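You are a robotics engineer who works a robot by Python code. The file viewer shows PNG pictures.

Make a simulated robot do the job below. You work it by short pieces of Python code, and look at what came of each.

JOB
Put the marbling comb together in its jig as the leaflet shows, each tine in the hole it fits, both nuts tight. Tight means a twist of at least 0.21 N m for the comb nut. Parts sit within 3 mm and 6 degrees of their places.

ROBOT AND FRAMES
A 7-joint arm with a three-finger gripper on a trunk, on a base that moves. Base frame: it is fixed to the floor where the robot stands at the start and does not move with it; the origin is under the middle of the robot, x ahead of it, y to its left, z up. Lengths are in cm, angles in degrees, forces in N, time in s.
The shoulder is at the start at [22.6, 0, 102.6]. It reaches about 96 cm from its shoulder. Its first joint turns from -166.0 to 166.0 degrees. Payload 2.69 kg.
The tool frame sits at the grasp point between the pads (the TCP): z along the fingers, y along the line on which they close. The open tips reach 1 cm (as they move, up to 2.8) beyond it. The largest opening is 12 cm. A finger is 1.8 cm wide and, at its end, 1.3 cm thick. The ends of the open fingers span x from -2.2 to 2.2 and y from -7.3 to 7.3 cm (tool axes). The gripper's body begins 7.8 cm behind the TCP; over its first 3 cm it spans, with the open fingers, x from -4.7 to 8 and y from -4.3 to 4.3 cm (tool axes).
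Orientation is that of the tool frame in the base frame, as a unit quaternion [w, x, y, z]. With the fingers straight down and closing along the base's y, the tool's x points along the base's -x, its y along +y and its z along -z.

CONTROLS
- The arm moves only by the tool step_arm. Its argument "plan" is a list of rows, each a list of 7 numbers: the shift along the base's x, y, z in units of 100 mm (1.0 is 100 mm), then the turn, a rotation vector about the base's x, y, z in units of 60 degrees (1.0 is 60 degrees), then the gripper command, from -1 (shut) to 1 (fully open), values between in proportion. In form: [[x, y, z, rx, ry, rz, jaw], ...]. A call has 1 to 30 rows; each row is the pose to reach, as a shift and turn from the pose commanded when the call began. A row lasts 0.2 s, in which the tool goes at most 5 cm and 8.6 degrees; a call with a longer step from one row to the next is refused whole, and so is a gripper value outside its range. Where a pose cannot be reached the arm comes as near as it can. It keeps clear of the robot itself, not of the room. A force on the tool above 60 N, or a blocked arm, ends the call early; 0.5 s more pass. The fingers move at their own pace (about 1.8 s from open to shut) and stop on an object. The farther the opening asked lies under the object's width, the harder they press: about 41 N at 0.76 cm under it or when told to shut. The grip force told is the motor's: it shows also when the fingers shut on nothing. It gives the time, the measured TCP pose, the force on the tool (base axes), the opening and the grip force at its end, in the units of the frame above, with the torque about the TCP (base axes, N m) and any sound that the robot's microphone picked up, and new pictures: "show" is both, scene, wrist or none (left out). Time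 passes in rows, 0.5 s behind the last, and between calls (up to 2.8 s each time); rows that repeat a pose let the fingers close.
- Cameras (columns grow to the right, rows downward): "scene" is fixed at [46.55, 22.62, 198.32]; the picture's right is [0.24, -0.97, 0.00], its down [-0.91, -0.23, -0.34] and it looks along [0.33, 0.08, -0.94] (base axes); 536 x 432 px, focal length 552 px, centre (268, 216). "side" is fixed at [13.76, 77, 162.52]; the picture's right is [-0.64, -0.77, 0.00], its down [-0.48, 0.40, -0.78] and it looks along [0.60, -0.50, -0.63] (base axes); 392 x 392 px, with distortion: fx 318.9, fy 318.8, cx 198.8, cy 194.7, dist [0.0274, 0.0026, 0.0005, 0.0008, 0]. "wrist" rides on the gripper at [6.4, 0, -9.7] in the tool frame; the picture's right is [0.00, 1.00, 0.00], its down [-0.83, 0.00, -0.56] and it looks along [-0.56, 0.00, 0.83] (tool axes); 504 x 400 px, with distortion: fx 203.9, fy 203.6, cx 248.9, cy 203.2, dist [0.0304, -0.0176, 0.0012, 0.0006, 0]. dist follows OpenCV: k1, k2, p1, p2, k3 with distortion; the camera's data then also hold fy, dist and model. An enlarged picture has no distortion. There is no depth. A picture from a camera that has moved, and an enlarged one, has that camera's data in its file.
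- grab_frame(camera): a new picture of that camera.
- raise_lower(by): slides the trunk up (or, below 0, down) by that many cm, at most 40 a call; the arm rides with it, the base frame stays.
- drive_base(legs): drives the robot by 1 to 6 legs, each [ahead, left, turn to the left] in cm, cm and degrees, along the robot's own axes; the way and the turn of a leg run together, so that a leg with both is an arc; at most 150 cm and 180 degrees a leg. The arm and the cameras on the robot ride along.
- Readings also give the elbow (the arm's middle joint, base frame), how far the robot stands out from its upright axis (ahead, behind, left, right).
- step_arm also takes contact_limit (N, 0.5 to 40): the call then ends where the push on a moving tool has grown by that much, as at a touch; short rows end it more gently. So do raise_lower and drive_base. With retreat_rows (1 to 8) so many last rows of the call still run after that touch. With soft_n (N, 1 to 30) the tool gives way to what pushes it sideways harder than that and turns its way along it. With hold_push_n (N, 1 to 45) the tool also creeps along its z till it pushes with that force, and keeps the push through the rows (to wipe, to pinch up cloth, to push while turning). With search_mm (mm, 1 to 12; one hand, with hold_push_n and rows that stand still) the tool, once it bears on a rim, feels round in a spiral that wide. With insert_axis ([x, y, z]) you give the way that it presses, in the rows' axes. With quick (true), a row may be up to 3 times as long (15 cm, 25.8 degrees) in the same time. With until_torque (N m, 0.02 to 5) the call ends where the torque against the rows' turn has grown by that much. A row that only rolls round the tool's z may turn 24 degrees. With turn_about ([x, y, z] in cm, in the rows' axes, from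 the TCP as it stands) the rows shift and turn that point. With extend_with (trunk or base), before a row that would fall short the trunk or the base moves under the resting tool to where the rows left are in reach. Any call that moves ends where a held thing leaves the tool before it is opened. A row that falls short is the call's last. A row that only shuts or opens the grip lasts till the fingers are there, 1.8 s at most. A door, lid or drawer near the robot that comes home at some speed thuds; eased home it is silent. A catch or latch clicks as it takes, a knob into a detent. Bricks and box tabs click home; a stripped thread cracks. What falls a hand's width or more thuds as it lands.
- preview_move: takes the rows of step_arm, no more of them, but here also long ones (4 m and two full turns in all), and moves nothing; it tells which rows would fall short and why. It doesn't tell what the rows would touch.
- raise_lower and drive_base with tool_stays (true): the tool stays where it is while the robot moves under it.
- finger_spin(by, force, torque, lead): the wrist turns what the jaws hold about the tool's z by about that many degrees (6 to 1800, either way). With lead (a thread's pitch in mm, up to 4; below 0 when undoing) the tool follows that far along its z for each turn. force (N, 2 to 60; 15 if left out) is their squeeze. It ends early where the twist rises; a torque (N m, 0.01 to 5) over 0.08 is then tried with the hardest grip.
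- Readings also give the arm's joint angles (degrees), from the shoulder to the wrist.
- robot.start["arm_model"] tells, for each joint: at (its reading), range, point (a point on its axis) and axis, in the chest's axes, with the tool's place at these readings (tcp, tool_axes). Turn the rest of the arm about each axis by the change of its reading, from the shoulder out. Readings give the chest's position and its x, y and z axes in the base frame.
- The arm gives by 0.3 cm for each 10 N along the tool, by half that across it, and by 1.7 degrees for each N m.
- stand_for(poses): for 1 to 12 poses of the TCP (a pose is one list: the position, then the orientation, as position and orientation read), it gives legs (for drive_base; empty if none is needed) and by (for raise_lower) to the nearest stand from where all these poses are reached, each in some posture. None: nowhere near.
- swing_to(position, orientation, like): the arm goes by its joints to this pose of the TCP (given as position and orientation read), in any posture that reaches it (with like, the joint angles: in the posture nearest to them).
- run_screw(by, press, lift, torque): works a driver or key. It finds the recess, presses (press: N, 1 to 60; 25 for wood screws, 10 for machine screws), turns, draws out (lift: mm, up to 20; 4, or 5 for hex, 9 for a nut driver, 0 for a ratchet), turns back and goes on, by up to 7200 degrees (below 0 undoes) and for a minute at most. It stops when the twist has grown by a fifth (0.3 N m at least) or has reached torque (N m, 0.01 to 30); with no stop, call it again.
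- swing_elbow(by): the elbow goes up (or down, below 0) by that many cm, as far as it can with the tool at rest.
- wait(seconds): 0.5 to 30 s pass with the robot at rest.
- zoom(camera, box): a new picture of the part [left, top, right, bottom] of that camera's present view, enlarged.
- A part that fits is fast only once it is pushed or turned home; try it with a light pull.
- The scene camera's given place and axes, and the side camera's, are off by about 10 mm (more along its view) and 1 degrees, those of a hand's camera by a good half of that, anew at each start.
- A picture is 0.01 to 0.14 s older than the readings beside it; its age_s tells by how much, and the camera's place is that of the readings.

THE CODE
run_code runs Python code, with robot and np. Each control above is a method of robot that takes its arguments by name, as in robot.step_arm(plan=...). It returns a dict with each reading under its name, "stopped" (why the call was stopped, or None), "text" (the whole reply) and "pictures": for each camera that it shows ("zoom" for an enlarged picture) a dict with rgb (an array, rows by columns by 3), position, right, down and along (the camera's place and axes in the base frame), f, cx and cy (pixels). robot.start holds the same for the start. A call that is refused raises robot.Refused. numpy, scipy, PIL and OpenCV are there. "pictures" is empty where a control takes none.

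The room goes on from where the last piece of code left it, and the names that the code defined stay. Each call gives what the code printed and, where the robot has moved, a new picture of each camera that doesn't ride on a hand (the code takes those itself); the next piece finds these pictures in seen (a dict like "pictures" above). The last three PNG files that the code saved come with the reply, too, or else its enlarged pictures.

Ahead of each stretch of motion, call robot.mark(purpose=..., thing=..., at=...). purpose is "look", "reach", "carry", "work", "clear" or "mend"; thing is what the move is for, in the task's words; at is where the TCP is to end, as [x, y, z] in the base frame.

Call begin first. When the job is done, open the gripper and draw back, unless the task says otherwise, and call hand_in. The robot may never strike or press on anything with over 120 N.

Request:
begin()

```text
The code runs in /workdir/runs/start0.
time: 0.0
position: [48.95, -17.47, 106.04]
orientation: [0.0, 0.001, 1.0, 0.0]
contact_force: [-0.1, 0.4, 0.7]
ft_torque: [0.0, -0.01, 0.04]
opening: 12.01
grasp_force: 0.1
joint angles: [95.1, 102.4, -50.1, 121.1, -55.9, 115.2, -141.7]
elbow: [21.96, -34.51, 112.15]
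trunk travel left (down, up): [-60.3, 1.0]
robot x, y, heading: [0.18, 0.14, -0.2]
stands out: [54.1, 30.6, 30.6, 42.1]
chest position: [12.63, 0.14, 102.65]
chest axes: [[1.0, 0.0, 0.0], [0.0, 1.0, 0.0], [0.0, 0.0, 1.0]]
at 0 s; pictures: scene, side
```

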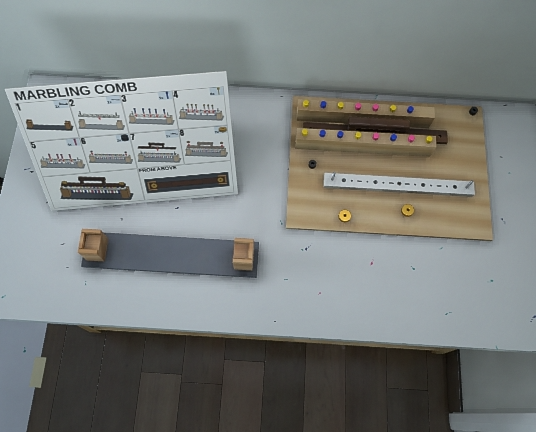

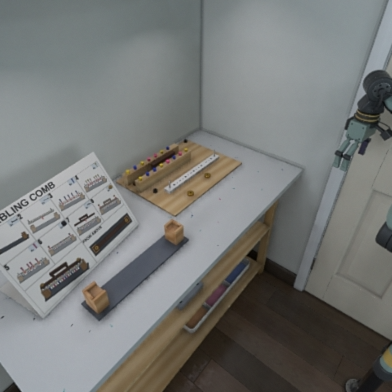

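```python
from PIL import Image
import cv2
print(robot.start.keys())
print({k:v for k,v in robot.start.items() if k not in ('pictures','text')})
def save(p,name,scale=1):
    im=Image.fromarray(p['rgb'] if isinstance(p,dict) else p)
    if scale!=1: im=im.resize((int(im.width*scale),int(im.height*scale)),Image.LANCZOS)
    im.save(name)
def zoom(cam,box,name=None):
    r=robot.zoom(camera=cam,box=box); p=r['pictures']['zoom']
    if name: save(p,name)
    return p
z=zoom('scene',[0,60,250,220],'a.png')
print({k:v for k,v in z.items() if k!='rgb'}, z['rgb'].shape)
z=zoom('scene',[275,85,505,250],'b.png')
z=zoom('scene',[65,210,275,290],'c.png')
```

```text
dict_keys(['stopped', 'text', 'time', 'position', 'orientation', 'contact_force', 'ft_torque', 'opening', 'grasp_force', 'joint angles', 'elbow', 'trunk travel left (down, up)', 'robot x, y, heading', 'stands out', 'chest position', 'chest axes', 'pictures', 'arm_model'])
{'stopped': None, 'time': 0.0, 'position': [48.95, -17.47, 106.04], 'orientation': [0.0, 0.001, 1.0, 0.0], 'contact_force': [-0.1, 0.4, 0.7], 'ft_torque': [0.0, -0.01, 0.04], 'opening': 12.01, 'grasp_force': 0.1, 'joint angles': [95.1, 102.4, -50.1, 121.1, -55.9, 115.2, -141.7], 'elbow': [21.96, -34.51, 112.15], 'trunk travel left (down, up)': [-60.3, 1.0], 'robot x, y, heading': [0.18, 0.14, -0.2], 'stands out': [54.1, 30.6, 30.6, 42.1], 'chest position': [12.63, 0.14, 102.65], 'chest axes': [[1.0, 0.0, 0.0], [0.0, 1.0, 0.0], [0.0, 0.0, 1.0]], 'arm_model': {'at': [95.07, 102.42, -50.12, 121.05, -55.92, 115.16, -141.68], 'range': [[-164.0, 164.0], [-66.0, 124.0], [-147.0, 147.0], [2.0, 147.0], [-164.0, 164.0], [-115.0, 115.0], [-172.0, 172.0]], 'point': [[10.0, 0.0, 10.0], [10.0, 0.0, 0.0], [9.07, -10.51, 2.32], [9.63, -34.78, 9.95], [18.96, -31.12, 16.64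], [36.34, -17.38, 27.06], [36.34, -17.38, 20.06]], 'axis': [[0.0, 0.0, -1.0], [-0.9961, 0.0884, 0.0], [-0.0863, -0.9728, 0.215], [-0.6241, 0.221, 0.7494], [0.7098, 0.5614, 0.4256], [-0.6203, 0.7844, -0.0002], [0.0004, 0.0001, -1.0]], 'slides': [False, False, False, False, False, False, False], 'tcp': [36.35, -17.38, 3.52], 'tool_axes': [[-1.0, -0.0003, -0.0004], [-0.0003, 1.0, 0.0001], [0.0004, 0.0001, -1.0]]}}
{'position': array([ 46.55,  22.62, 198.32]), 'right': array([ 0.2416, -0.9704,  0.    ]), 'down': array([-0.9114, -0.2269, -0.3433]), 'along': array([ 0.3331,  0.0829, -0.9392]), 'f': 1182.4, 'cx': 574.6, 'cy': 378.9, 'age_s': 0.037} (432, 536, 3)
at 0 s; pictures: a.png, b.png, c.png
```

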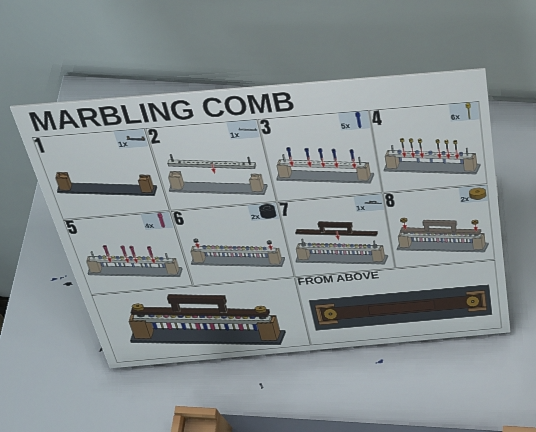

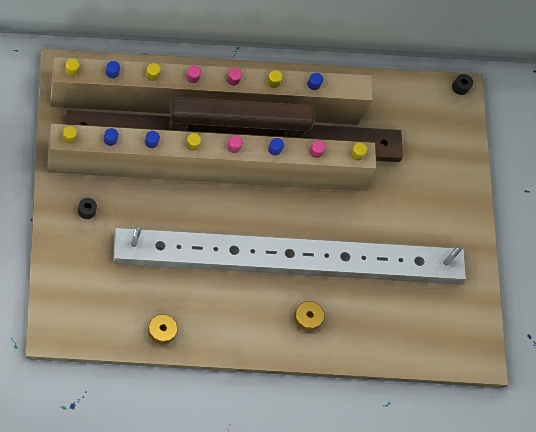

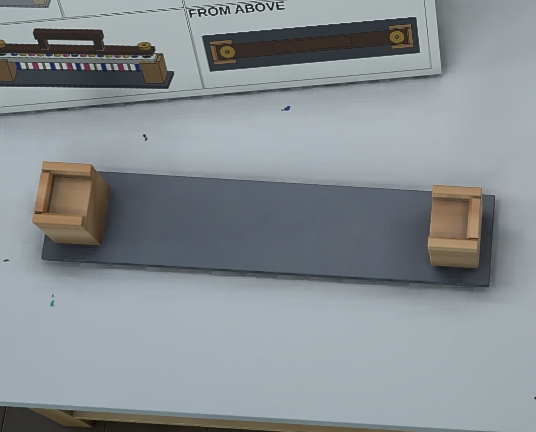

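```python
def mosaic(ps,name,cols=2):
    ims=[p['rgb'] if isinstance(p,dict) else p for p in ps]
    h=max(i.shape[0] for i in ims); w=max(i.shape[1] for i in ims)
    rows=(len(ims)+cols-1)//cols
    M=np.zeros((h*rows,w*cols,3),np.uint8)
    for k,i in enumerate(ims):
        r,c=divmod(k,cols); M[r*h:r*h+i.shape[0],c*w:c*w+i.shape[1]]=i
    Image.fromarray(M).save(name)
mosaic([zoom('scene',b) for b in ([12,92,82,145],[65,88,135,141],[118,86,188,139],[168,82,238,135])],'a.png')
mosaic([zoom('scene',b) for b in ([22,130,92,183],[72,127,142,180],[122,122,192,175],[170,118,240,171])],'b.png')
mosaic([zoom('scene',b) for b in ([45,158,145,215],[135,155,240,205])]+[zoom('side',b) for b in ([0,150,140,320],[110,130,250,220])],'c.png')
```

```text
at 0 s; pictures: a.png, b.png, c.png
```

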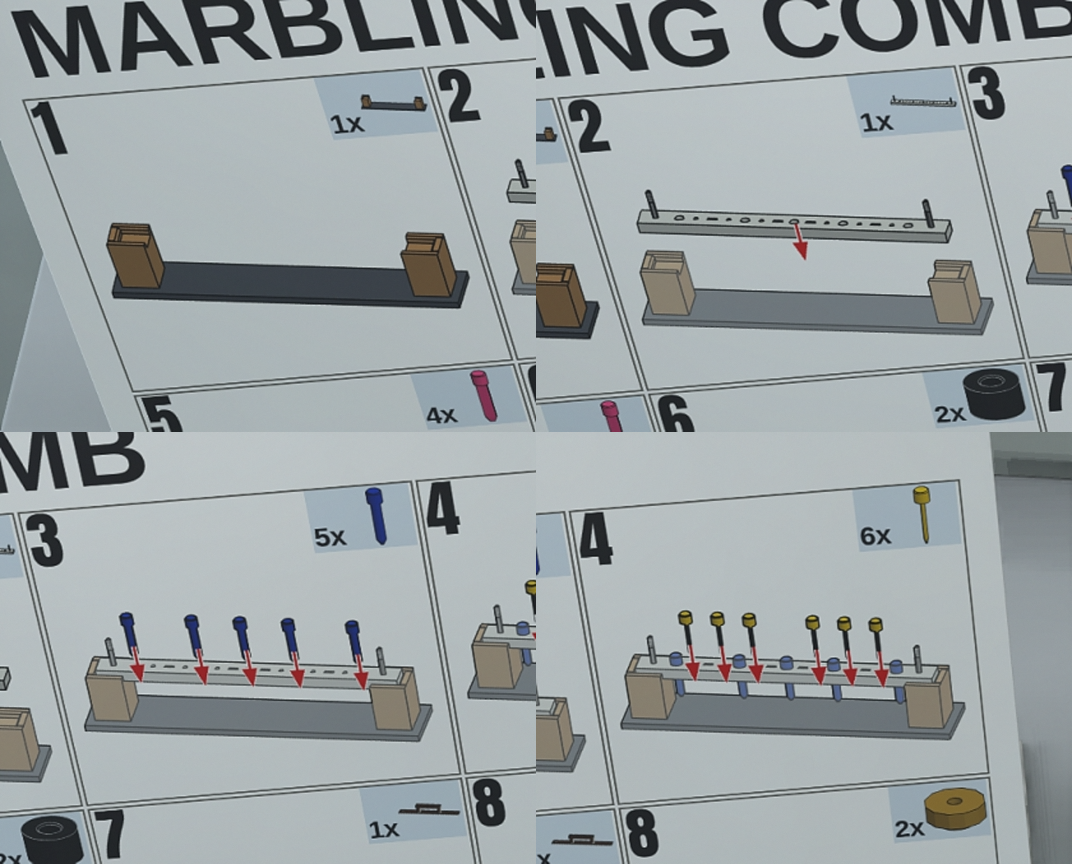

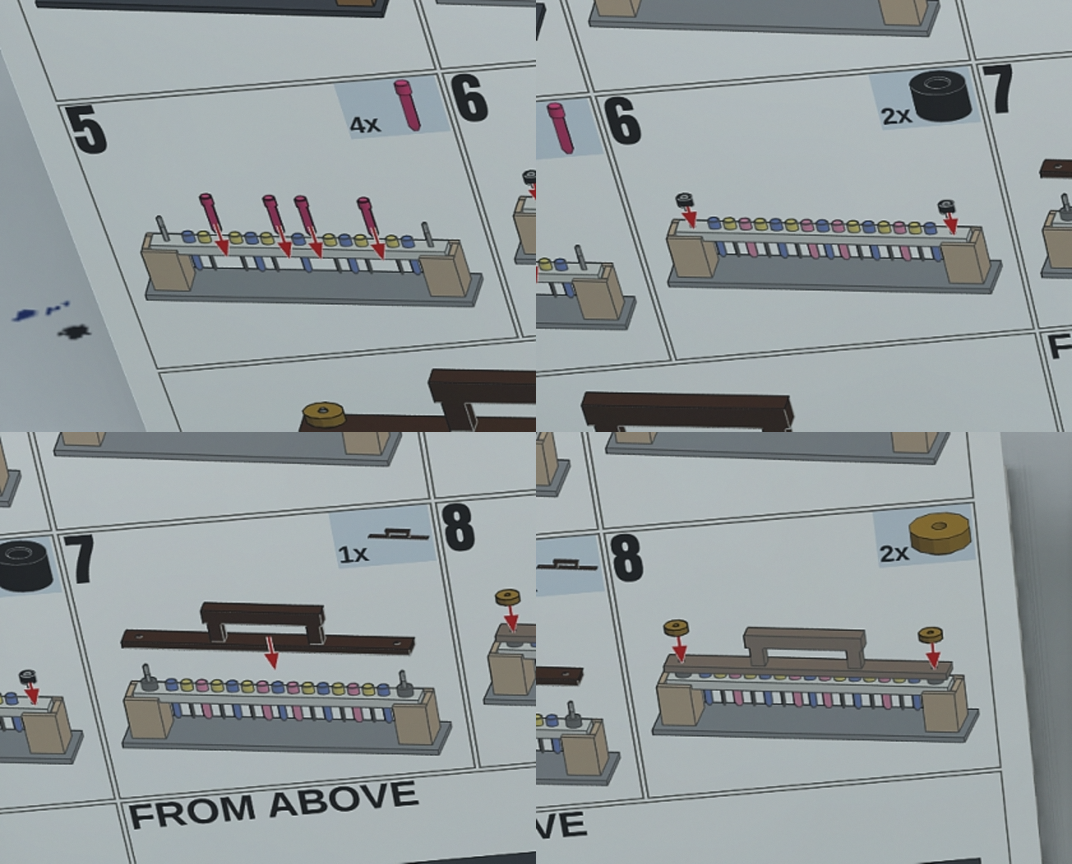

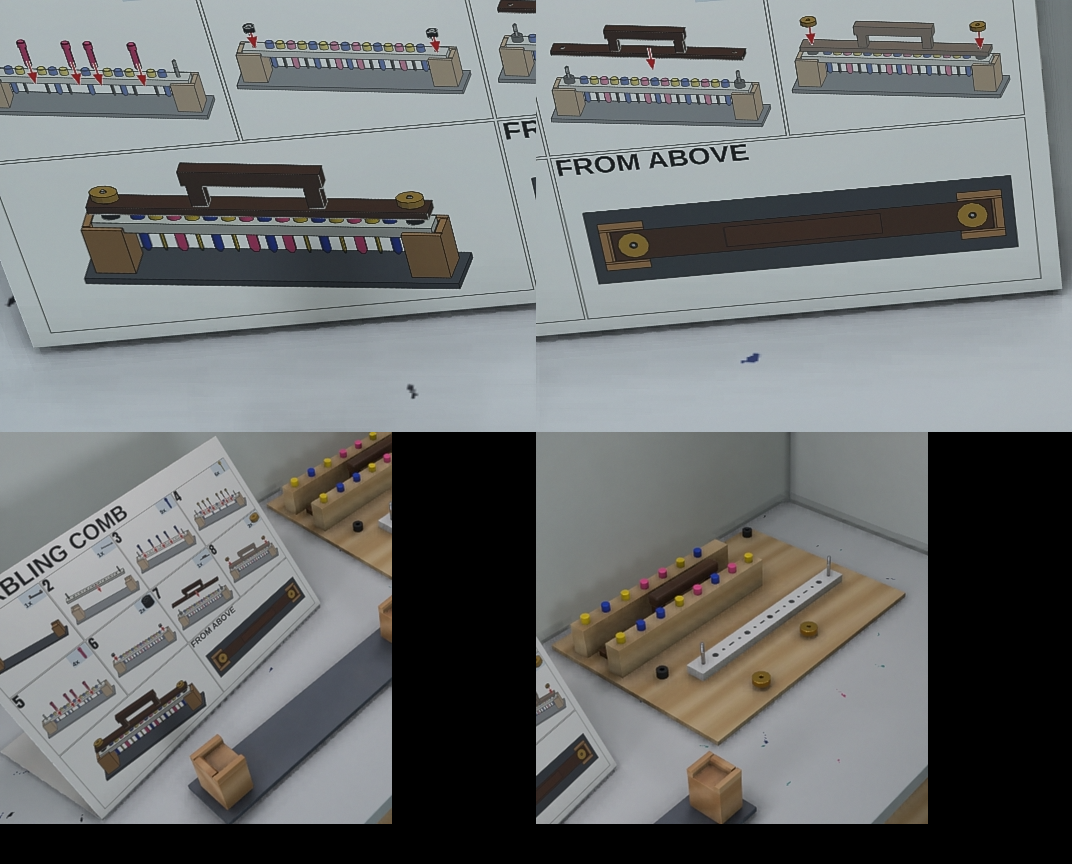

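```python
Z={}
for n,b in dict(s1=[285,90,375,162],s2=[365,90,455,162],s3=[315,155,405,227],s4=[395,155,485,227]).items(): Z[n]=zoom('scene',b)
mosaic([Z[n] for n in ('s1','s2','s3','s4')],'a.png')
for n,b in dict(j1=[65,215,125,280],j2=[215,222,275,287],s5=[430,90,500,150],s6=[280,140,350,200]).items(): Z[n]=zoom('scene',b)
mosaic([Z[n] for n in ('j1','j2','s5','s6')],'b.png')
for n,b in dict(d1=[115,145,180,210],d2=[160,130,225,195],d3=[150,205,205,260],d4=[70,270,125,325],d5=[150,150,225,225]).items(): Z[n]=zoom('side',b)
mosaic([Z[n] for n in ('d1','d2','d3','d4','d5')],'c.png',3)
```

```text
at 0 s; pictures: a.png, b.png, c.png
```

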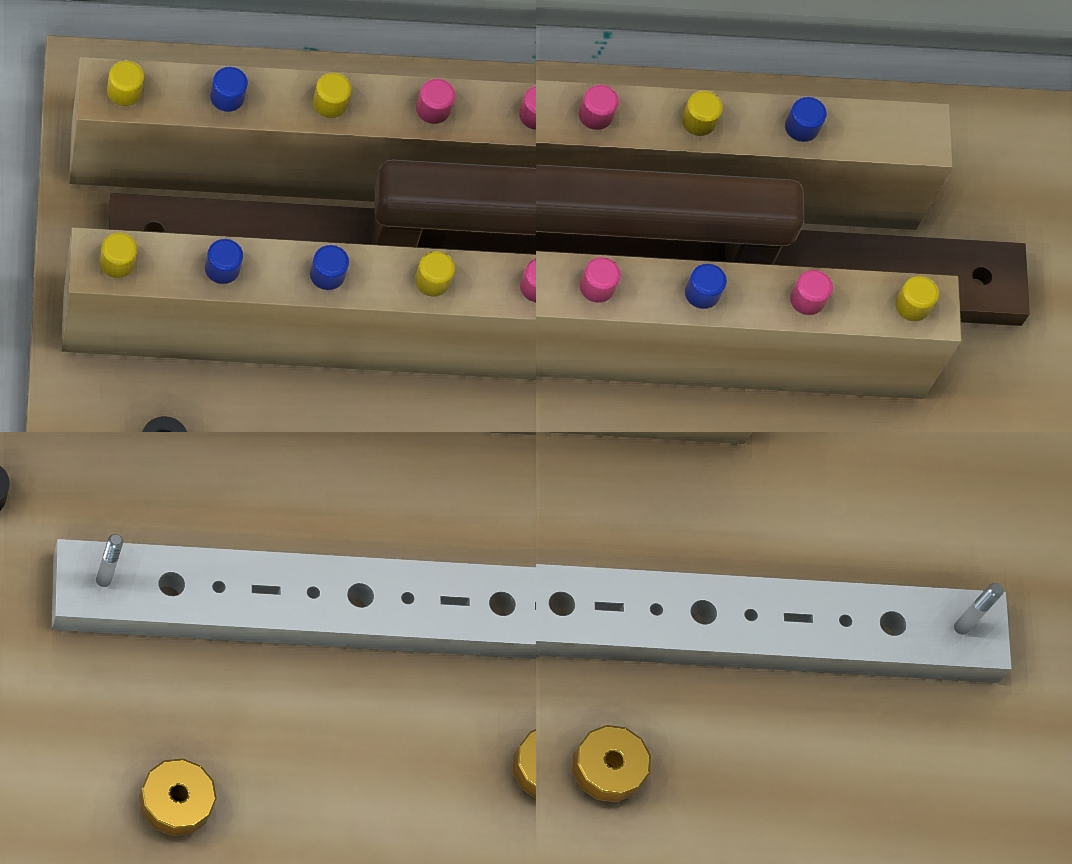

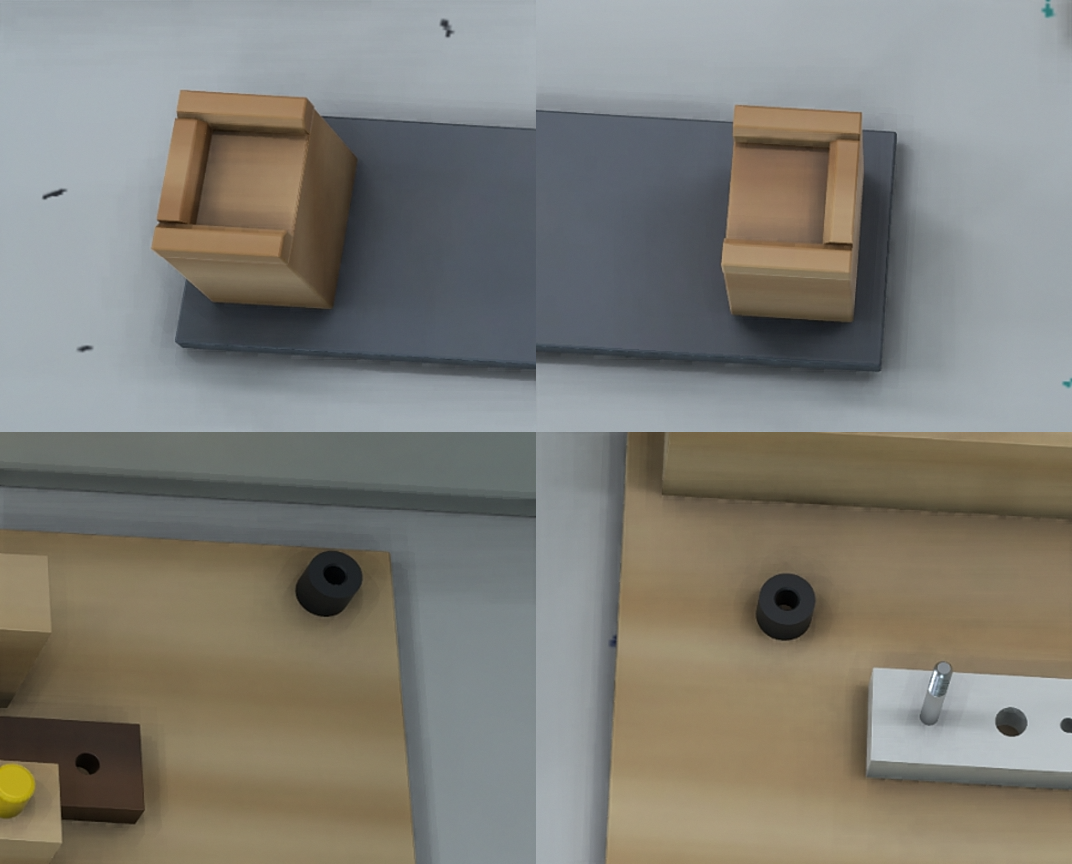

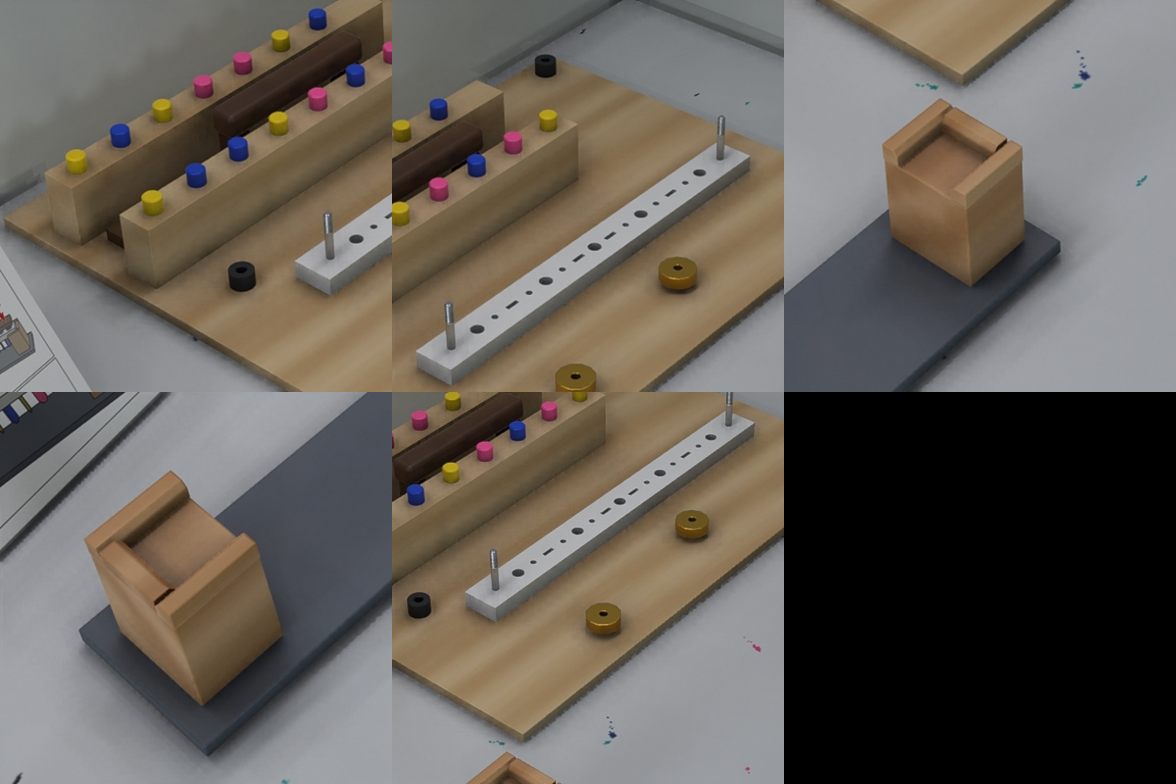

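```python
np.set_printoptions(precision=2,suppress=True,linewidth=150)
def ray(p,u,v):
    if 'dist' in p and p['dist'] is not None and np.any(p['dist']):
        K=np.array([[p['f'],0,p['cx']],[0,p.get('fy',p['f']),p['cy']],[0,0,1.]])
        x,y=cv2.undistortPoints(np.array([[[u,v]]],float),K,np.array(p['dist'],float))[0,0]
    else:
        x=(u-p['cx'])/p['f']; y=(v-p['cy'])/p.get('fy',p['f'])
    d=np.array(p['along'])+x*np.array(p['right'])+y*np.array(p['down'])
    return np.array(p['position'],float), d/np.linalg.norm(d)
def onz(p,u,v,z):
    o,d=ray(p,u,v); return o+d*(z-o[2])/d[2]
def tri(*obs):
    A=np.zeros((3,3));b=np.zeros(3);rs=[]
    for p,u,v in obs:
        o,d=ray(p,u,v); M=np.eye(3)-np.outer(d,d); A+=M;b+=M@o; rs.append((o,M))
    X=np.linalg.solve(A,b)
    return X, max(np.linalg.norm(M@(X-o)) for o,M in rs)
def proj(p,X):
    X=np.atleast_2d(X)-np.array(p['position'])
    c=np.stack([X@np.array(p['right']),X@np.array(p['down']),X@np.array(p['along'])],1)
    K=np.array([[p['f'],0,p['cx']],[0,p.get('fy',p['f']),p['cy']],[0,0,1.]])
    d=np.array(p['dist'],float) if p.get('dist') is not None else np.zeros(5)
    return cv2.projectPoints(c.reshape(-1,1,3),np.zeros(3),np.zeros(3),K,d)[0].reshape(-1,2)
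pairs={
'studL top':((Z['s3'],115,539-432),(Z['d2'],449-392,304)),
'studL base':((Z['s3'],104,582-432),(Z['d2'],451-392,347)),
'studR top':((Z['s4'],997-536,588-432),(Z['d2'],722-392,117)),
'studR base':((Z['s4'],961-536,629-432),(Z['d2'],720-392,157)),
'hole1':((Z['s3'],171.5,584-432),(Z['d2'],477.5-392,329)),
'hole8':((Z['s3'],502,604-432),(Z['d2'],594.5-392,246.5)),
'hole15':((Z['s4'],892.5-536,623-432),(Z['d2'],699.5-392,173)),
'nut1':((Z['s3'],178.5,793-432),(Z['d2'],575.5-392,376)),
'nut2':((Z['s4'],613.5-536,760-432),(Z['d2'],677.5-392,267.5)),
'sp1':((Z['s6'],786.5-536,599-432),(Z['d1'],241.5,270)),
'sp2':((Z['s5'],335,575-432),(Z['d2'],545.5-392,61)),
'yB0':((Z['s1'],126,75),(Z['d1'],75.5,157)),
'yF0':((Z['s1'],119,247),(Z['d1'],151.5,197.5)),
'yF7':((Z['s2'],920-536,290),(Z['d2'],548.5-392,115.5)),
'bB6':((Z['s2'],809-536,111),(Z['d2'],438.5-392,104.5)),
'tray FL':((Z['s1'],47,37),(Z['d1'],5,218)),
'jigbase NR':((Z['j2'],881-536,366),(Z['d3'],1060-784,246)),
'jigbase NL':((Z['j1'],176,342),(Z['d4'],208,750-392)),
'postR near-inner':((Z['j2'],722-536,266),(Z['d3'],968-784,196)),
'postL far-outer':((Z['j1'],179,92),(Z['d4'],87,540-392)),
}
for k,v in pairs.items(): print(k,*tri(*v))
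```

```text
studL top [99.45 20.75 87.25] 0.11308512663461438
studL base [99.35 20.79 83.72] 0.20980907547973288
studR top [105.03  -8.84  87.44] 0.4515112832371226
studR base [104.82  -8.65  84.09] 0.5030658030729928
hole1 [99.87 18.26 83.71] 0.1758629494950231
hole8 [102.18   6.01  83.78] 0.32054042499547375
hole15 [104.51  -6.22  83.82] 0.4314639518988248
nut1 [91.61 16.35 83.74] 0.18218123379609705
nut2 [96.41  3.11 83.77] 0.34960231746472875
sp1 [102.39  26.    83.42] 0.09052588690483807
sp2 [125.87  -8.21  83.38] 0.527492686003981
yB0 [114.99  30.63  87.89] 0.07739981410546032
yF0 [107.51  29.23  88.03] 0.06912994326888793
yF7 [112.61   1.89  88.21] 0.33873446566759086
bB6 [119.36   7.12  88.05] 0.33409482029601284
tray FL [119.59  34.57  82.  ] 0.0570713088158997
jigbase NR [73.49 31.84 82.31] 0.03735592774335895
jigbase NL [66.13 68.75 82.71] 0.5544447981220845
postR near-inner [73.79 36.82 88.78] 0.12632261853338822
postL far-outer [72.77 69.05 88.89] 0.5131825972734639
at 0 s; pictures: none, as the robot has not moved
```

```python
w=robot.grab_frame(camera='wrist')['pictures']['wrist']
print({k:v for k,v in w.items() if k!='rgb'})
save(w,'a.png',2)
mosaic([zoom('side',[320,105,390,175]),zoom('side',[260,40,392,200]),zoom('side',[200,150,392,392]),zoom('scene',[380,280,536,432])],'b.png')
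S=robot.start['pictures']['scene']; D=robot.start['pictures']['side']
print({k:v for k,v in D.items() if k!='rgb'})
th=np.radians(10.8); U=np.array([np.cos(th),np.sin(th),0]); V=np.array([-np.sin(th),np.cos(th),0])
def uv(X): X=np.array(X); return np.stack([X@U,X@V,X[...,2]],-1)
for n,(p,u,v,z) in dict(e1=(S,10,319,81.5),e2=(S,530,351,81.5),w1=(S,300,88,81.5),w2=(S,530,101,81.5),cNR=(D,303,170,81.5),cFR=(D,201,130,81.5),fl1=(D,305,293,0),fl2=(D,340,312,0),fl3=(D,270,275,0),lfBL=(S,52,211,81.5),lfBR=(S,238,194,81.5)).items():
    X=onz(p,u,v,z); print(n,X,uv(X))
print('leaflet TR',tri((S,227,71),(D,94,152)))
```

```text
{'position': array([ 42.4 , -17.34, 115.79]), 'right': array([-0.,  1.,  0.]), 'down': array([0.83, 0.  , 0.56]), 'along': array([ 0.56,  0.  , -0.83]), 'f': 203.9, 'cx': 248.9, 'cy': 203.2, 'fy': 203.6, 'dist': array([ 0.03, -0.02,  0.  ,  0.  ,  0.  ]), 'model': 'radial', 'age_s': 0.042}
{'position': array([ 13.76,  77.  , 162.52]), 'right': array([-0.64, -0.77,  0.  ]), 'down': array([-0.48,  0.4 , -0.78]), 'along': array([ 0.6 , -0.5 , -0.63]), 'f': 318.9, 'cx': 198.8, 'cy': 194.7, 'fy': 318.8, 'dist': array([0.03, 0.  , 0.  , 0.  , 0.  ]), 'model': 'radial', 'age_s': 0.045}
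e1 [52.36 80.2  81.5 ] [66.46 68.96 81.5 ]
e2 [ 72.21 -26.89  81.5 ] [ 65.89 -39.94  81.5 ]
w1 [122.48  33.39  81.5 ] [126.57   9.85  81.5 ]
w2 [132.44 -21.92  81.5 ] [125.99 -46.35  81.5 ]
cNR [ 74.49 -33.74  81.5 ] [ 66.85 -47.1   81.5 ]
cFR [132.46 -23.23  81.5 ] [125.76 -47.64  81.5 ]
fl1 [ 58.33 -40.64   0.  ] [ 49.68 -50.85   0.  ]
fl2 [ 38.92 -45.41   0.  ] [ 29.73 -51.9    0.  ]
fl3 [ 79.59 -34.75   0.  ] [ 71.67 -49.05   0.  ]
lfBL [77.34 80.65 81.5 ] [91.08 64.73 81.5 ]
lfBR [91.53 40.89 81.5 ] [97.57 23.01 81.5 ]
leaflet TR (array([106.04,  45.56, 107.04]), np.float64(0.1830201051250754))
at 0 s; pictures: a.png, b.png
```

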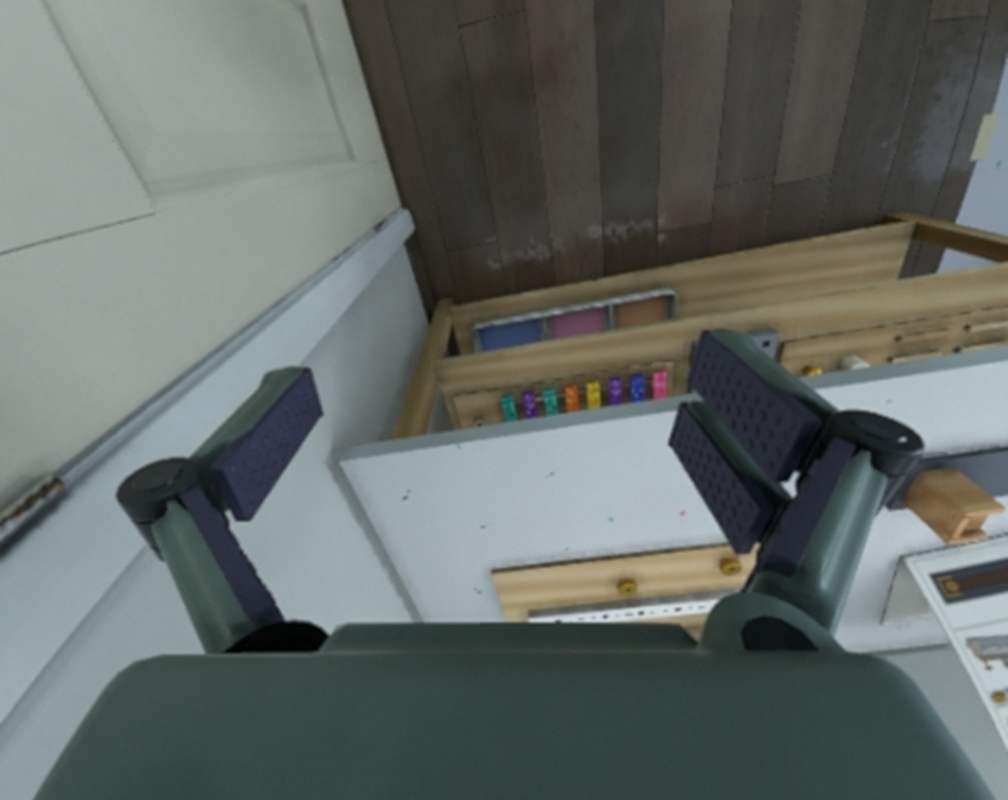

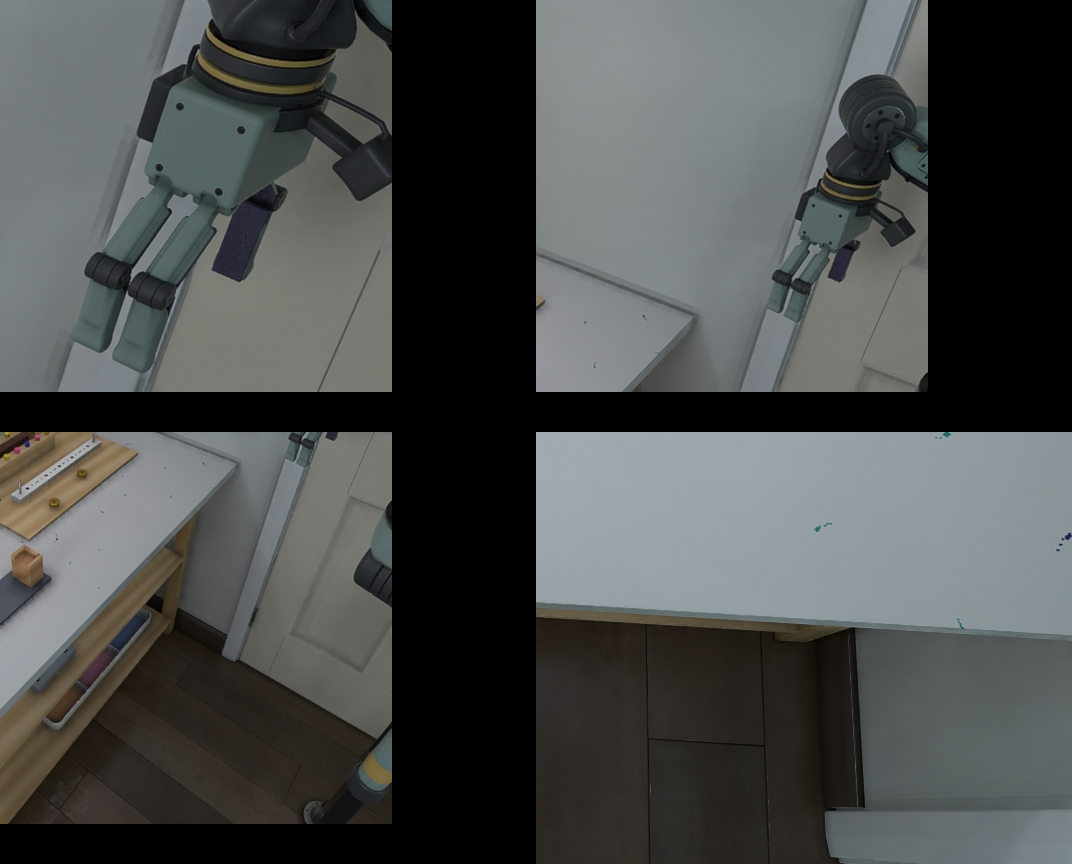

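```python
from scipy.spatial.transform import Rotation as Rot
from scipy.optimize import least_squares
AM=robot.start['arm_model']
def q2R(q): return Rot.from_quat([q[1],q[2],q[3],q[0]]).as_matrix()
def R2q(R):
    q=Rot.from_matrix(R).as_quat(); return [float(q[3]),float(q[0]),float(q[1]),float(q[2])]
def fk(q):
    R=np.eye(3);t=np.zeros(3);pts=[]
    for i in range(7):
        a=np.array(AM['axis'][i]);a/=np.linalg.norm(a);p=np.array(AM['point'][i])
        pts.append(R@p+t)
        Ri=Rot.from_rotvec(a*np.radians(q[i]-AM['at'][i])).as_matrix()
        t=t+R@(p-Ri@p);R=R@Ri
    return R@np.array(AM['tcp'])+t, R@np.array(AM['tool_axes']).T, pts
def xyz(u,v,z): return u*U+v*V+np.array([0,0,z])
def Rdown(ang):  # tool x heading (deg, base frame)
    a=np.radians(ang); x=np.array([np.cos(a),np.sin(a),0]); z=np.array([0,0,-1.]); return np.stack([x,np.cross(z,x),z],1)
RA=Rdown(100.8)
q0=np.array(AM['at']); qq=q0.copy(); qq[3]=8
p,R,pts=fk(qq); print(np.linalg.norm(pts[5]-pts[1]))
for k,v in pairs.items(): print(k,uv(tri(*v)[0]))
P=[xyz(122.1,-31.6,85.5),xyz(118.7,-15.4,90),xyz(118.7,-15.4,97),xyz(81.7,51,92),xyz(81.7,51,102),xyz(81.7,20,92),xyz(93,-1,85),xyz(95,-15,85)]
print(robot.stand_for(poses=[list(map(float,p))+R2q(RA) for p in P]))
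print(robot.stand_for(poses=[list(map(float,p))+R2q(RA) for p in P[1:]]))
print('handle',tri((Z['s1'],381,166),(Z['d1'],215,110)),tri((Z['s1'],378,222),(Z['d1'],226,120)))
```

```text
72.32849141500552
studL top [101.58   1.75  87.25]
studL base [101.49   1.81  83.72]
studR top [101.52 -28.36  87.44]
studR base [101.34 -28.14  84.09]
hole1 [101.52  -0.78  83.71]
hole8 [101.5  -13.24  83.78]
hole15 [101.5  -25.69  83.82]
nut1 [93.05 -1.1  83.74]
nut2 [ 95.28 -15.01  83.77]
sp1 [105.45   6.35  83.42]
sp2 [122.1  -31.65  83.38]
yB0 [118.69   8.54  87.89]
yF0 [111.08   8.56  88.03]
yF7 [110.97 -19.24  88.21]
bB6 [118.58 -15.37  88.05]
tray FL [123.95  11.55  82.  ]
jigbase NR [78.15 17.51 82.31]
jigbase NL [77.84 55.14 82.71]
postR near-inner [79.38 22.34 88.78]
postL far-outer [84.42 54.19 88.89]
{'stopped': None, 'text': 'legs: [[37.5, 7.5, 0.0]]\nby: 0.0', 'legs': [[37.5, 7.5, 0.0]], 'by': 0.0, 'pictures': {}}
{'stopped': None, 'text': 'legs: [[37.5, 15.0, 0.0]]\nby: 0.0', 'legs': [[37.5, 15.0, 0.0]], 'by': 0.0, 'pictures': {}}
handle (array([113.36,  20.33,  88.14]), np.float64(0.17021396029609093)) (array([111.34,  20.26,  88.13]), np.float64(0.6036821330064432))
at 0 s; pictures: scene, side
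```

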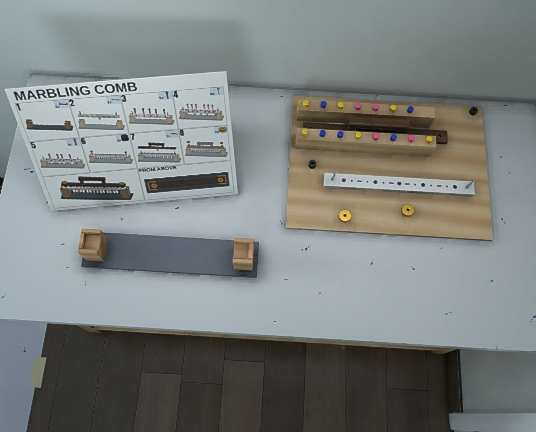

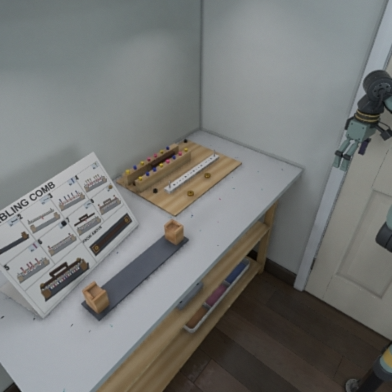

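```python
LOG=[]; W={}
def brief(r):
    print('t',r['time'],'uvz',uv(r['position']),'F',r['contact_force'],'T',r['ft_torque'],'open',r['opening'],'grip',r['grasp_force'],'stop',r['stopped'])
robot.mark(purpose='reach',thing='comb spine (drive up to the bench)',at=[84.3,-9.9,106.0])
r=robot.drive_base(legs=[[35.3,7.7,0]])
print(r['text']); last=r
w=robot.grab_frame(camera='wrist'); print(w.keys())
W['w0']=dict(w['pictures']['wrist'],tcp=np.array(r['position']),R=q2R(r['orientation']))
save(W['w0'],'a.png',2)
```

```text
time: 2.6
position: [83.84, -10.1, 106.11]
orientation: [0.0, 0.004, 1.0, 0.0]
contact_force: [1.1, 0.0, 0.1]
ft_torque: [0.02, 0.01, -0.01]
opening: 12.01
grasp_force: 0.2
joint angles: [95.1, 102.4, -50.1, 121.1, -55.9, 115.2, -141.7]
elbow: [56.96, -27.17, 112.59]
trunk travel left (down, up): [-60.3, 1.0]
robot x, y, heading: [35.02, 7.77, -0.3]
stands out: [54.1, 30.6, 30.6, 42.1]
chest position: [47.63, 7.56, 102.63]
chest axes: [[1.0, -0.0066, -0.0001], [0.0066, 1.0, -0.0001], [0.0001, 0.0001, 1.0]]
dict_keys(['stopped', 'text', 'taken', 'pictures'])
at 3 s; pictures: scene, side, a.png
```

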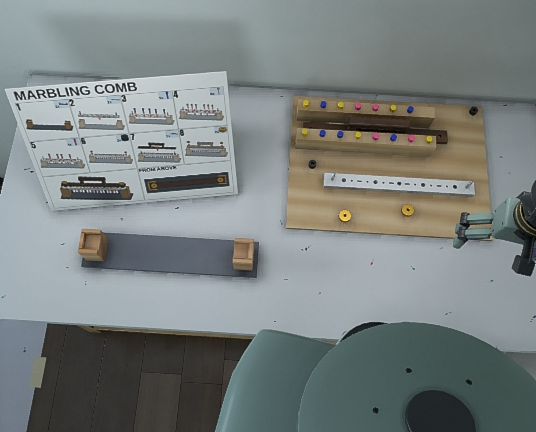

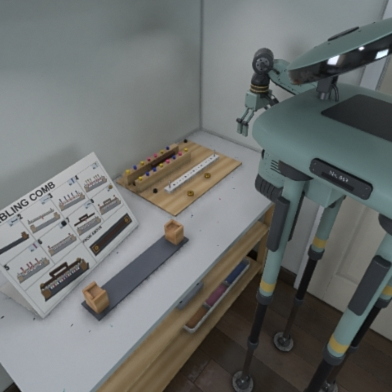

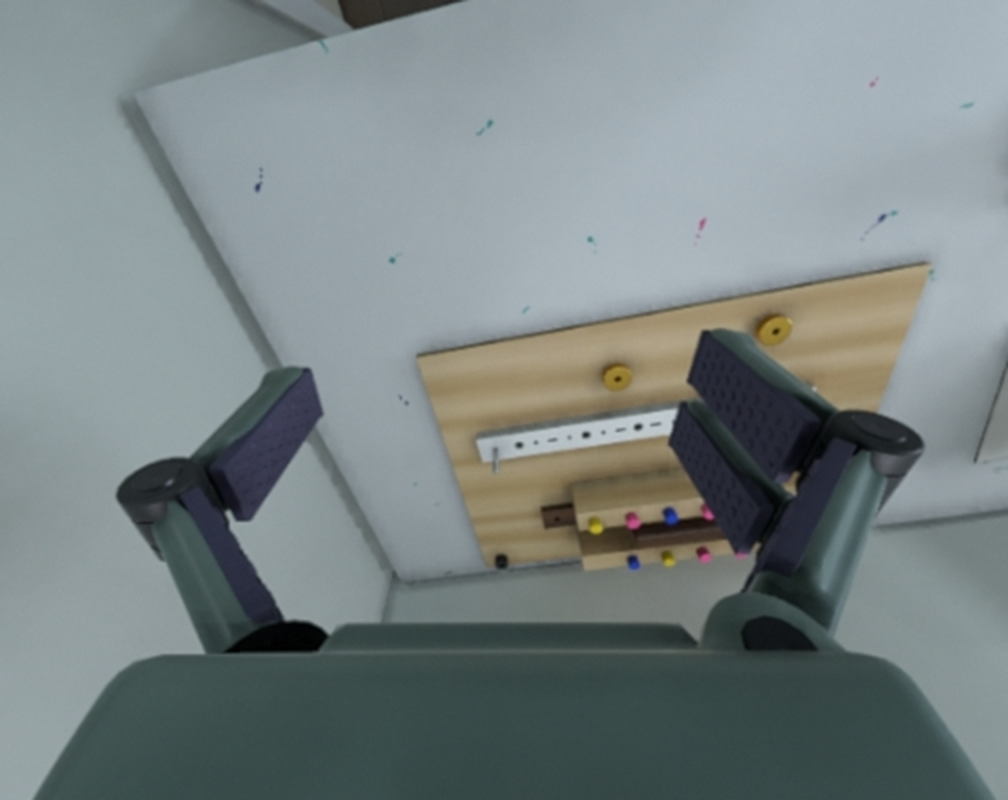

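```python
import time
print(w['text'],w['taken'])
def camR(p): return np.stack([p['right'],p['down'],p['along']],1)
p=W['w0']
np.set_printoptions(precision=4)
print(p['position'],p['R'].T@(p['position']-p['tcp'])); print(p['R'].T@camR(p)); print(camR(p))
print({k:v for k,v in p.items() if k!='rgb'})
np.set_printoptions(precision=2)
def wz(box,name=None):
    p=zoom('wrist',box); p=dict(p,tcp=np.array(last['position']),R=q2R(last['orientation']))
    if name: W[name]=p
    return p
t0=time.time()
mosaic([wz([225,165,345,262],'w0a'),wz([235,225,355,322],'w0b'),wz([330,120,450,217],'w0c'),wz([90,160,210,257],'w0d')],'a.png')
print(time.time()-t0)
print({k:v for k,v in W['w0a'].items() if k!='rgb'})
```

```text
taken 
[ 77.24 -10.   115.8 ] [ 6.6006  0.0472 -9.69  ]
[[ 0.0076 -0.8318 -0.5551]
 [ 1.      0.0064  0.0042]
 [ 0.     -0.5551  0.8318]]
[[ 0.0004  0.8318  0.5551]
 [ 1.     -0.0003 -0.0002]
 [-0.      0.5551 -0.8318]]
{'position': array([ 77.24, -10.  , 115.8 ]), 'right': array([ 0.0004,  1.    , -0.    ]), 'down': array([ 0.8318, -0.0003,  0.5551]), 'along': array([ 0.5551, -0.0002, -0.8318]), 'f': 203.9, 'cx': 248.9, 'cy': 203.2, 'fy': 203.6, 'dist': array([ 0.0304, -0.0176,  0.0012,  0.0006,  0.    ]), 'model': 'radial', 'age_s': 0.039, 'tcp': array([ 83.84, -10.1 , 106.11]), 'R': array([[-1.   ,  0.008,  0.   ],
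       [ 0.008,  1.   ,  0.   ],
       [ 0.   ,  0.   , -1.   ]])}
2.588606834411621
{'position': array([ 77.24, -10.  , 115.8 ]), 'right': array([ 0.,  1., -0.]), 'down': array([ 0.83, -0.  ,  0.56]), 'along': array([ 0.56, -0.  , -0.83]), 'f': 832.7, 'cx': 105.8, 'cy': 156.0, 'age_s': 0.039, 'tcp': array([ 83.84, -10.1 , 106.11]), 'R': array([[-1.  ,  0.01,  0.  ],
       [ 0.01,  1.  ,  0.  ],
       [ 0.  ,  0.  , -1.  ]])}
at 3 s; pictures: a.png
```

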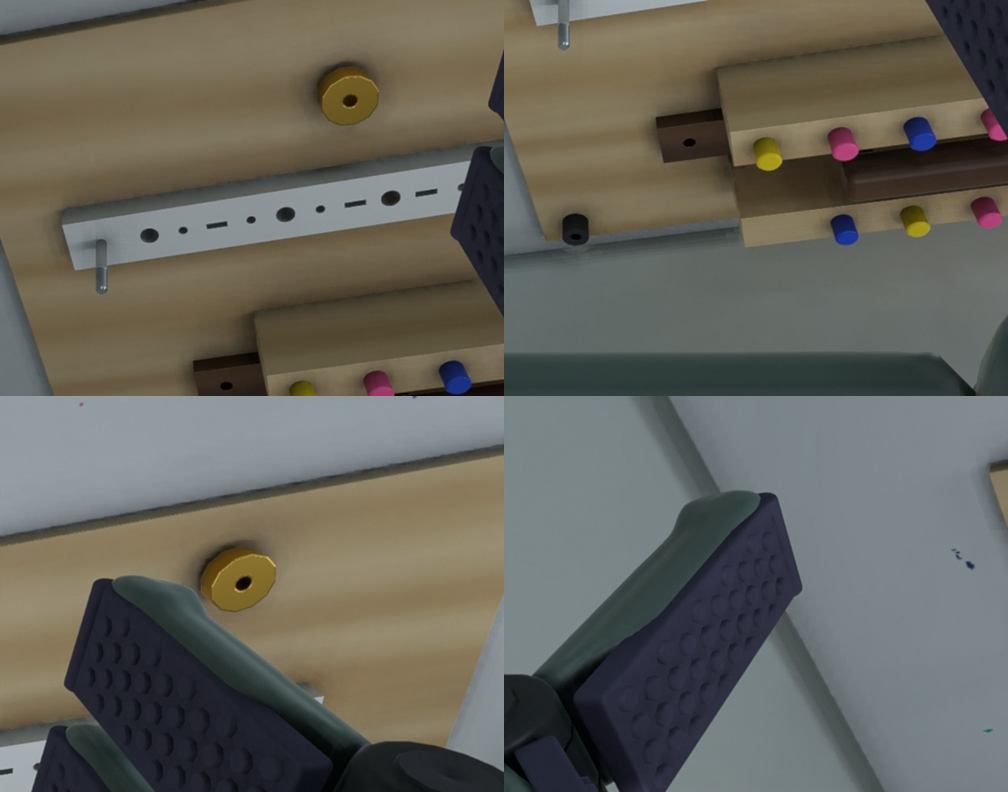

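```python
from scipy.spatial.transform import Slerp
Mn=np.array([[0,1,0],[-0.8318,0,-0.5551],[-0.5551,0,0.8318]]).T; Mn/=np.linalg.norm(Mn,axis=0); mn=np.array([6.4,0,-9.7])
def orth(R):
    u,s,vt=np.linalg.svd(R); return u@vt
def toolpose(p):
    R=orth(camR(p)@Mn.T); return np.array(p['position'])-R@mn, R
CMD={}
CMD['p'],CMD['R']=toolpose(W['w0']); CMD['o']=12.0
def jaw(o): return float(np.clip(o/6-1,-1,1))
def rows_of(poses):
    out=[]
    for p,R,o in poses:
        out.append([*map(float,(p-CMD['p'])/10),*map(float,Rot.from_matrix(R@CMD['R'].T).as_rotvec(degrees=True)/60),jaw(o)])
    return out
def path(wps,v=4.0,w=7.5,blend=3.0,hold=0,nmin=2):
    """wps: (p,R,o); smooth corners, eased ends; returns list of poses"""
    K=[(CMD['p'],CMD['R'],CMD['o'])]
    for p,R,o in wps: K.append((np.array(p,float),K[-1][1] if R is None else R,K[-1][2] if o is None else o))
    c=[max(np.linalg.norm(b[0]-a[0])/v,np.degrees(Rot.from_matrix(b[1]@a[1].T).magnitude())/w,1e-3) for a,b in zip(K,K[1:])]
    s=np.r_[0,np.cumsum(c)]; L=s[-1]
    Pp=np.array([k[0] for k in K]); Oo=np.array([k[2] for k in K])
    RV=np.array([Rot.from_matrix(k[1]@K[0][1].T).as_rotvec() for k in K])
    ramp=min(1.5,L); n=max(nmin,int(np.ceil(L+ramp)))
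    tt=np.linspace(0,1,401); a=min(0.5,ramp/n) if n>2 else 0.5
    vel=np.minimum(1,np.minimum(tt,1-tt)/a+1e-9); ss=np.cumsum(vel); ss=(ss-ss[0])/(ss[-1]-ss[0])*L
    out=[]
    for i in range(1,n+1):
        x=np.interp(i/n,tt,ss); h=min(blend/v,x,L-x); xs=x+np.linspace(-h,h,9)
        p=np.array([np.interp(xs,s,Pp[:,j]).mean() for j in range(3)])
        rv=np.array([np.interp(xs,s,RV[:,j]).mean() for j in range(3)])
        j=min(max(np.searchsorted(s,x-1e-9),1),len(K)-1)
        out.append((p,Rot.from_rotvec(rv).as_matrix()@K[0][1],float(Oo[j])))
    out[-1]=K[-1]
    return out+[K[-1]]*hold
def snap(name=None):
    p=robot.grab_frame(camera='wrist')['pictures']['wrist']
    p=dict(p,tcp=np.array(last['position']),R=q2R(last['orientation']))
    if name: W[name]=p
    return p
def yaw(R): return np.degrees(np.arctan2(R[1,0],R[0,0]))
def run(poses,name=None,resync=False,quiet=False,**kw):
    global last,NOW
    r=robot.step_arm(plan=rows_of(poses),**kw); last=r
    p=snap(name); tp,tR=toolpose(p); NOW=(tp,tR)
    CMD['o']=poses[-1][2]
    if r['stopped'] or resync or 'hold_push_n' in kw or 'soft_n' in kw: CMD['p'],CMD['R']=tp.copy(),tR.copy()
    else: CMD['p'],CMD['R']=poses[-1][0].copy(),poses[-1][1].copy()
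    LOG.append(dict(cmd=poses[-1],cam=(tp,tR),read=(np.array(r['position']),q2R(r['orientation'])),r={k:v for k,v in r.items() if k!='pictures'}))
    if not quiet:
        print(f"[{name}] t {r['time']} cmd {uv(poses[-1][0])} cam {uv(tp)} read {uv(r['position'])} rot err {Rot.from_matrix(tR@poses[-1][1].T).as_rotvec(degrees=True)} F {r['contact_force']} T {r['ft_torque']} open {r['opening']} grip {r['grasp_force']} stop {r['stopped']}")
        extra=[l for l in r['text'].split('\n') if l.split(':')[0] not in ('time','position','orientation','contact_force','ft_torque','opening','grasp_force','joint angles','elbow','trunk travel left (down, up)','robot x, y, heading','stands out','chest position','chest axes')]
        if extra: print('   ',extra)
    return r
def prev(poses): print(robot.preview_move(plan=rows_of(poses))['text'])
tgt=xyz(101.3,-13.2,97)
ps=path([(tgt,RA,5.2)])
print(len(ps)); prev(ps)
robot.mark(purpose='reach',thing='comb spine',at=list(map(float,xyz(101.3,-13.2,85))))
r=run(ps,'w1'); print(r['text'])
save(W['w1'],'a.png',2)
```

```text
13
every row is in reach
[w1] t 5.8 cmd [101.3 -13.2  97. ] cam [101.27 -13.14  96.89] read [101.49 -13.45  96.97] rot err [-0.24  0.18 -0.06] F [-0.6, 0.0, 0.1] T [0.0, 0.01, -0.01] open 5.21 grip 0.0 stop None
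    ["joints allow a turn about the tool's z of: [220.0, -130.0]"]
time: 5.8
position: [102.21, 5.8, 96.97]
orientation: [0.001, 0.639, 0.769, -0.003]
contact_force: [-0.6, 0.0, 0.1]
ft_torque: [0.0, 0.01, -0.01]
opening: 5.21
grasp_force: 0.0
joint angles: [59.6, 109.8, -76.8, 108.0, -67.0, 96.0, -49.0]
elbow: [77.56, -20.1, 115.54]
joints allow a turn about the tool's z of: [220.0, -130.0]
trunk travel left (down, up): [-60.3, 1.0]
robot x, y, heading: [35.06, 7.78, -0.3]
stands out: [72.2, 30.6, 30.6, 34.5]
chest position: [47.55, 7.53, 102.52]
chest axes: [[1.0, -0.0066, 0.0001], [0.0066, 1.0, 0.0], [-0.0001, 0.0, 1.0]]
at 6 s; pictures: scene, side, a.png
```

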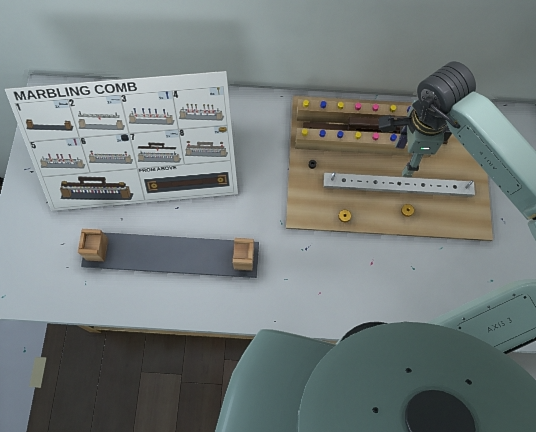

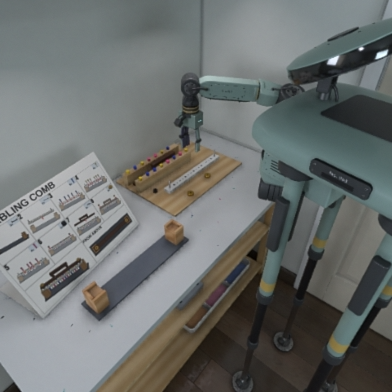

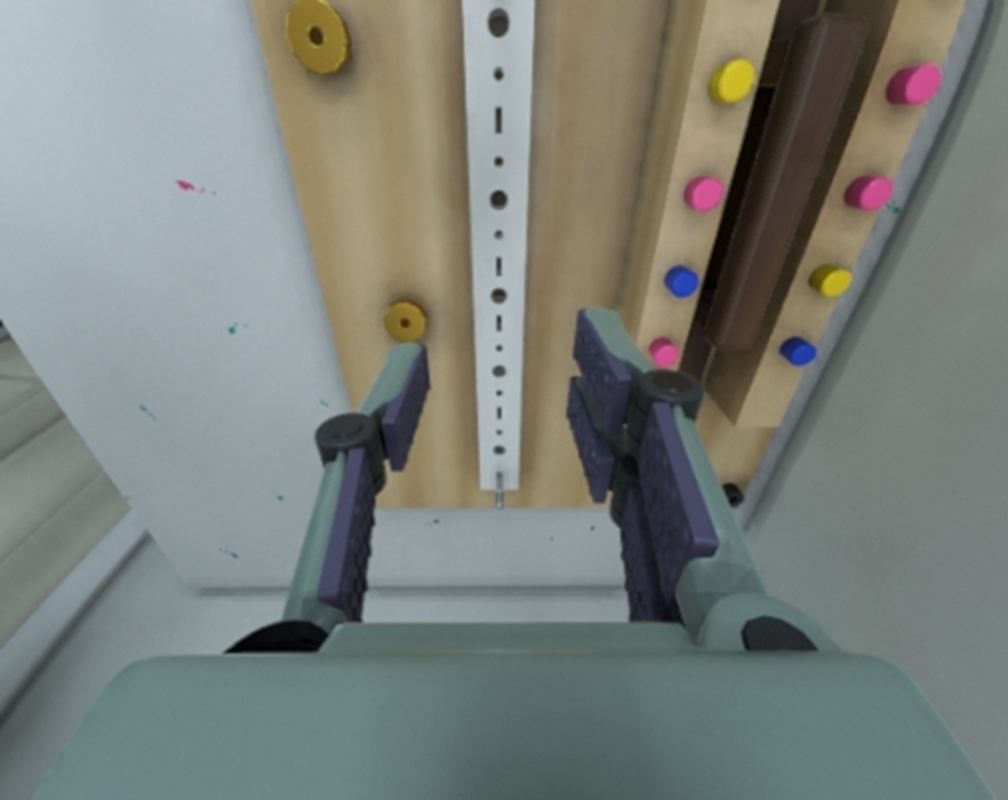

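```python
mosaic([wz([190,0,320,103],'w1a'),wz([190,90,320,193],'w1b'),wz([190,165,320,268],'w1c'),wz([100,0,230,103],'w1d')],'a.png')
mosaic([wz([330,10,480,129],'w1e'),wz([300,110,450,229],'w1f'),wz([330,210,414,277],'w1g'),wz([160,130,244,197],'w1h')],'b.png')
mosaic([zoom('side',[165,105,225,165]),zoom('scene',[380,120,470,192])],'c.png')
```

```text
at 6 s; pictures: a.png, b.png, c.png
```

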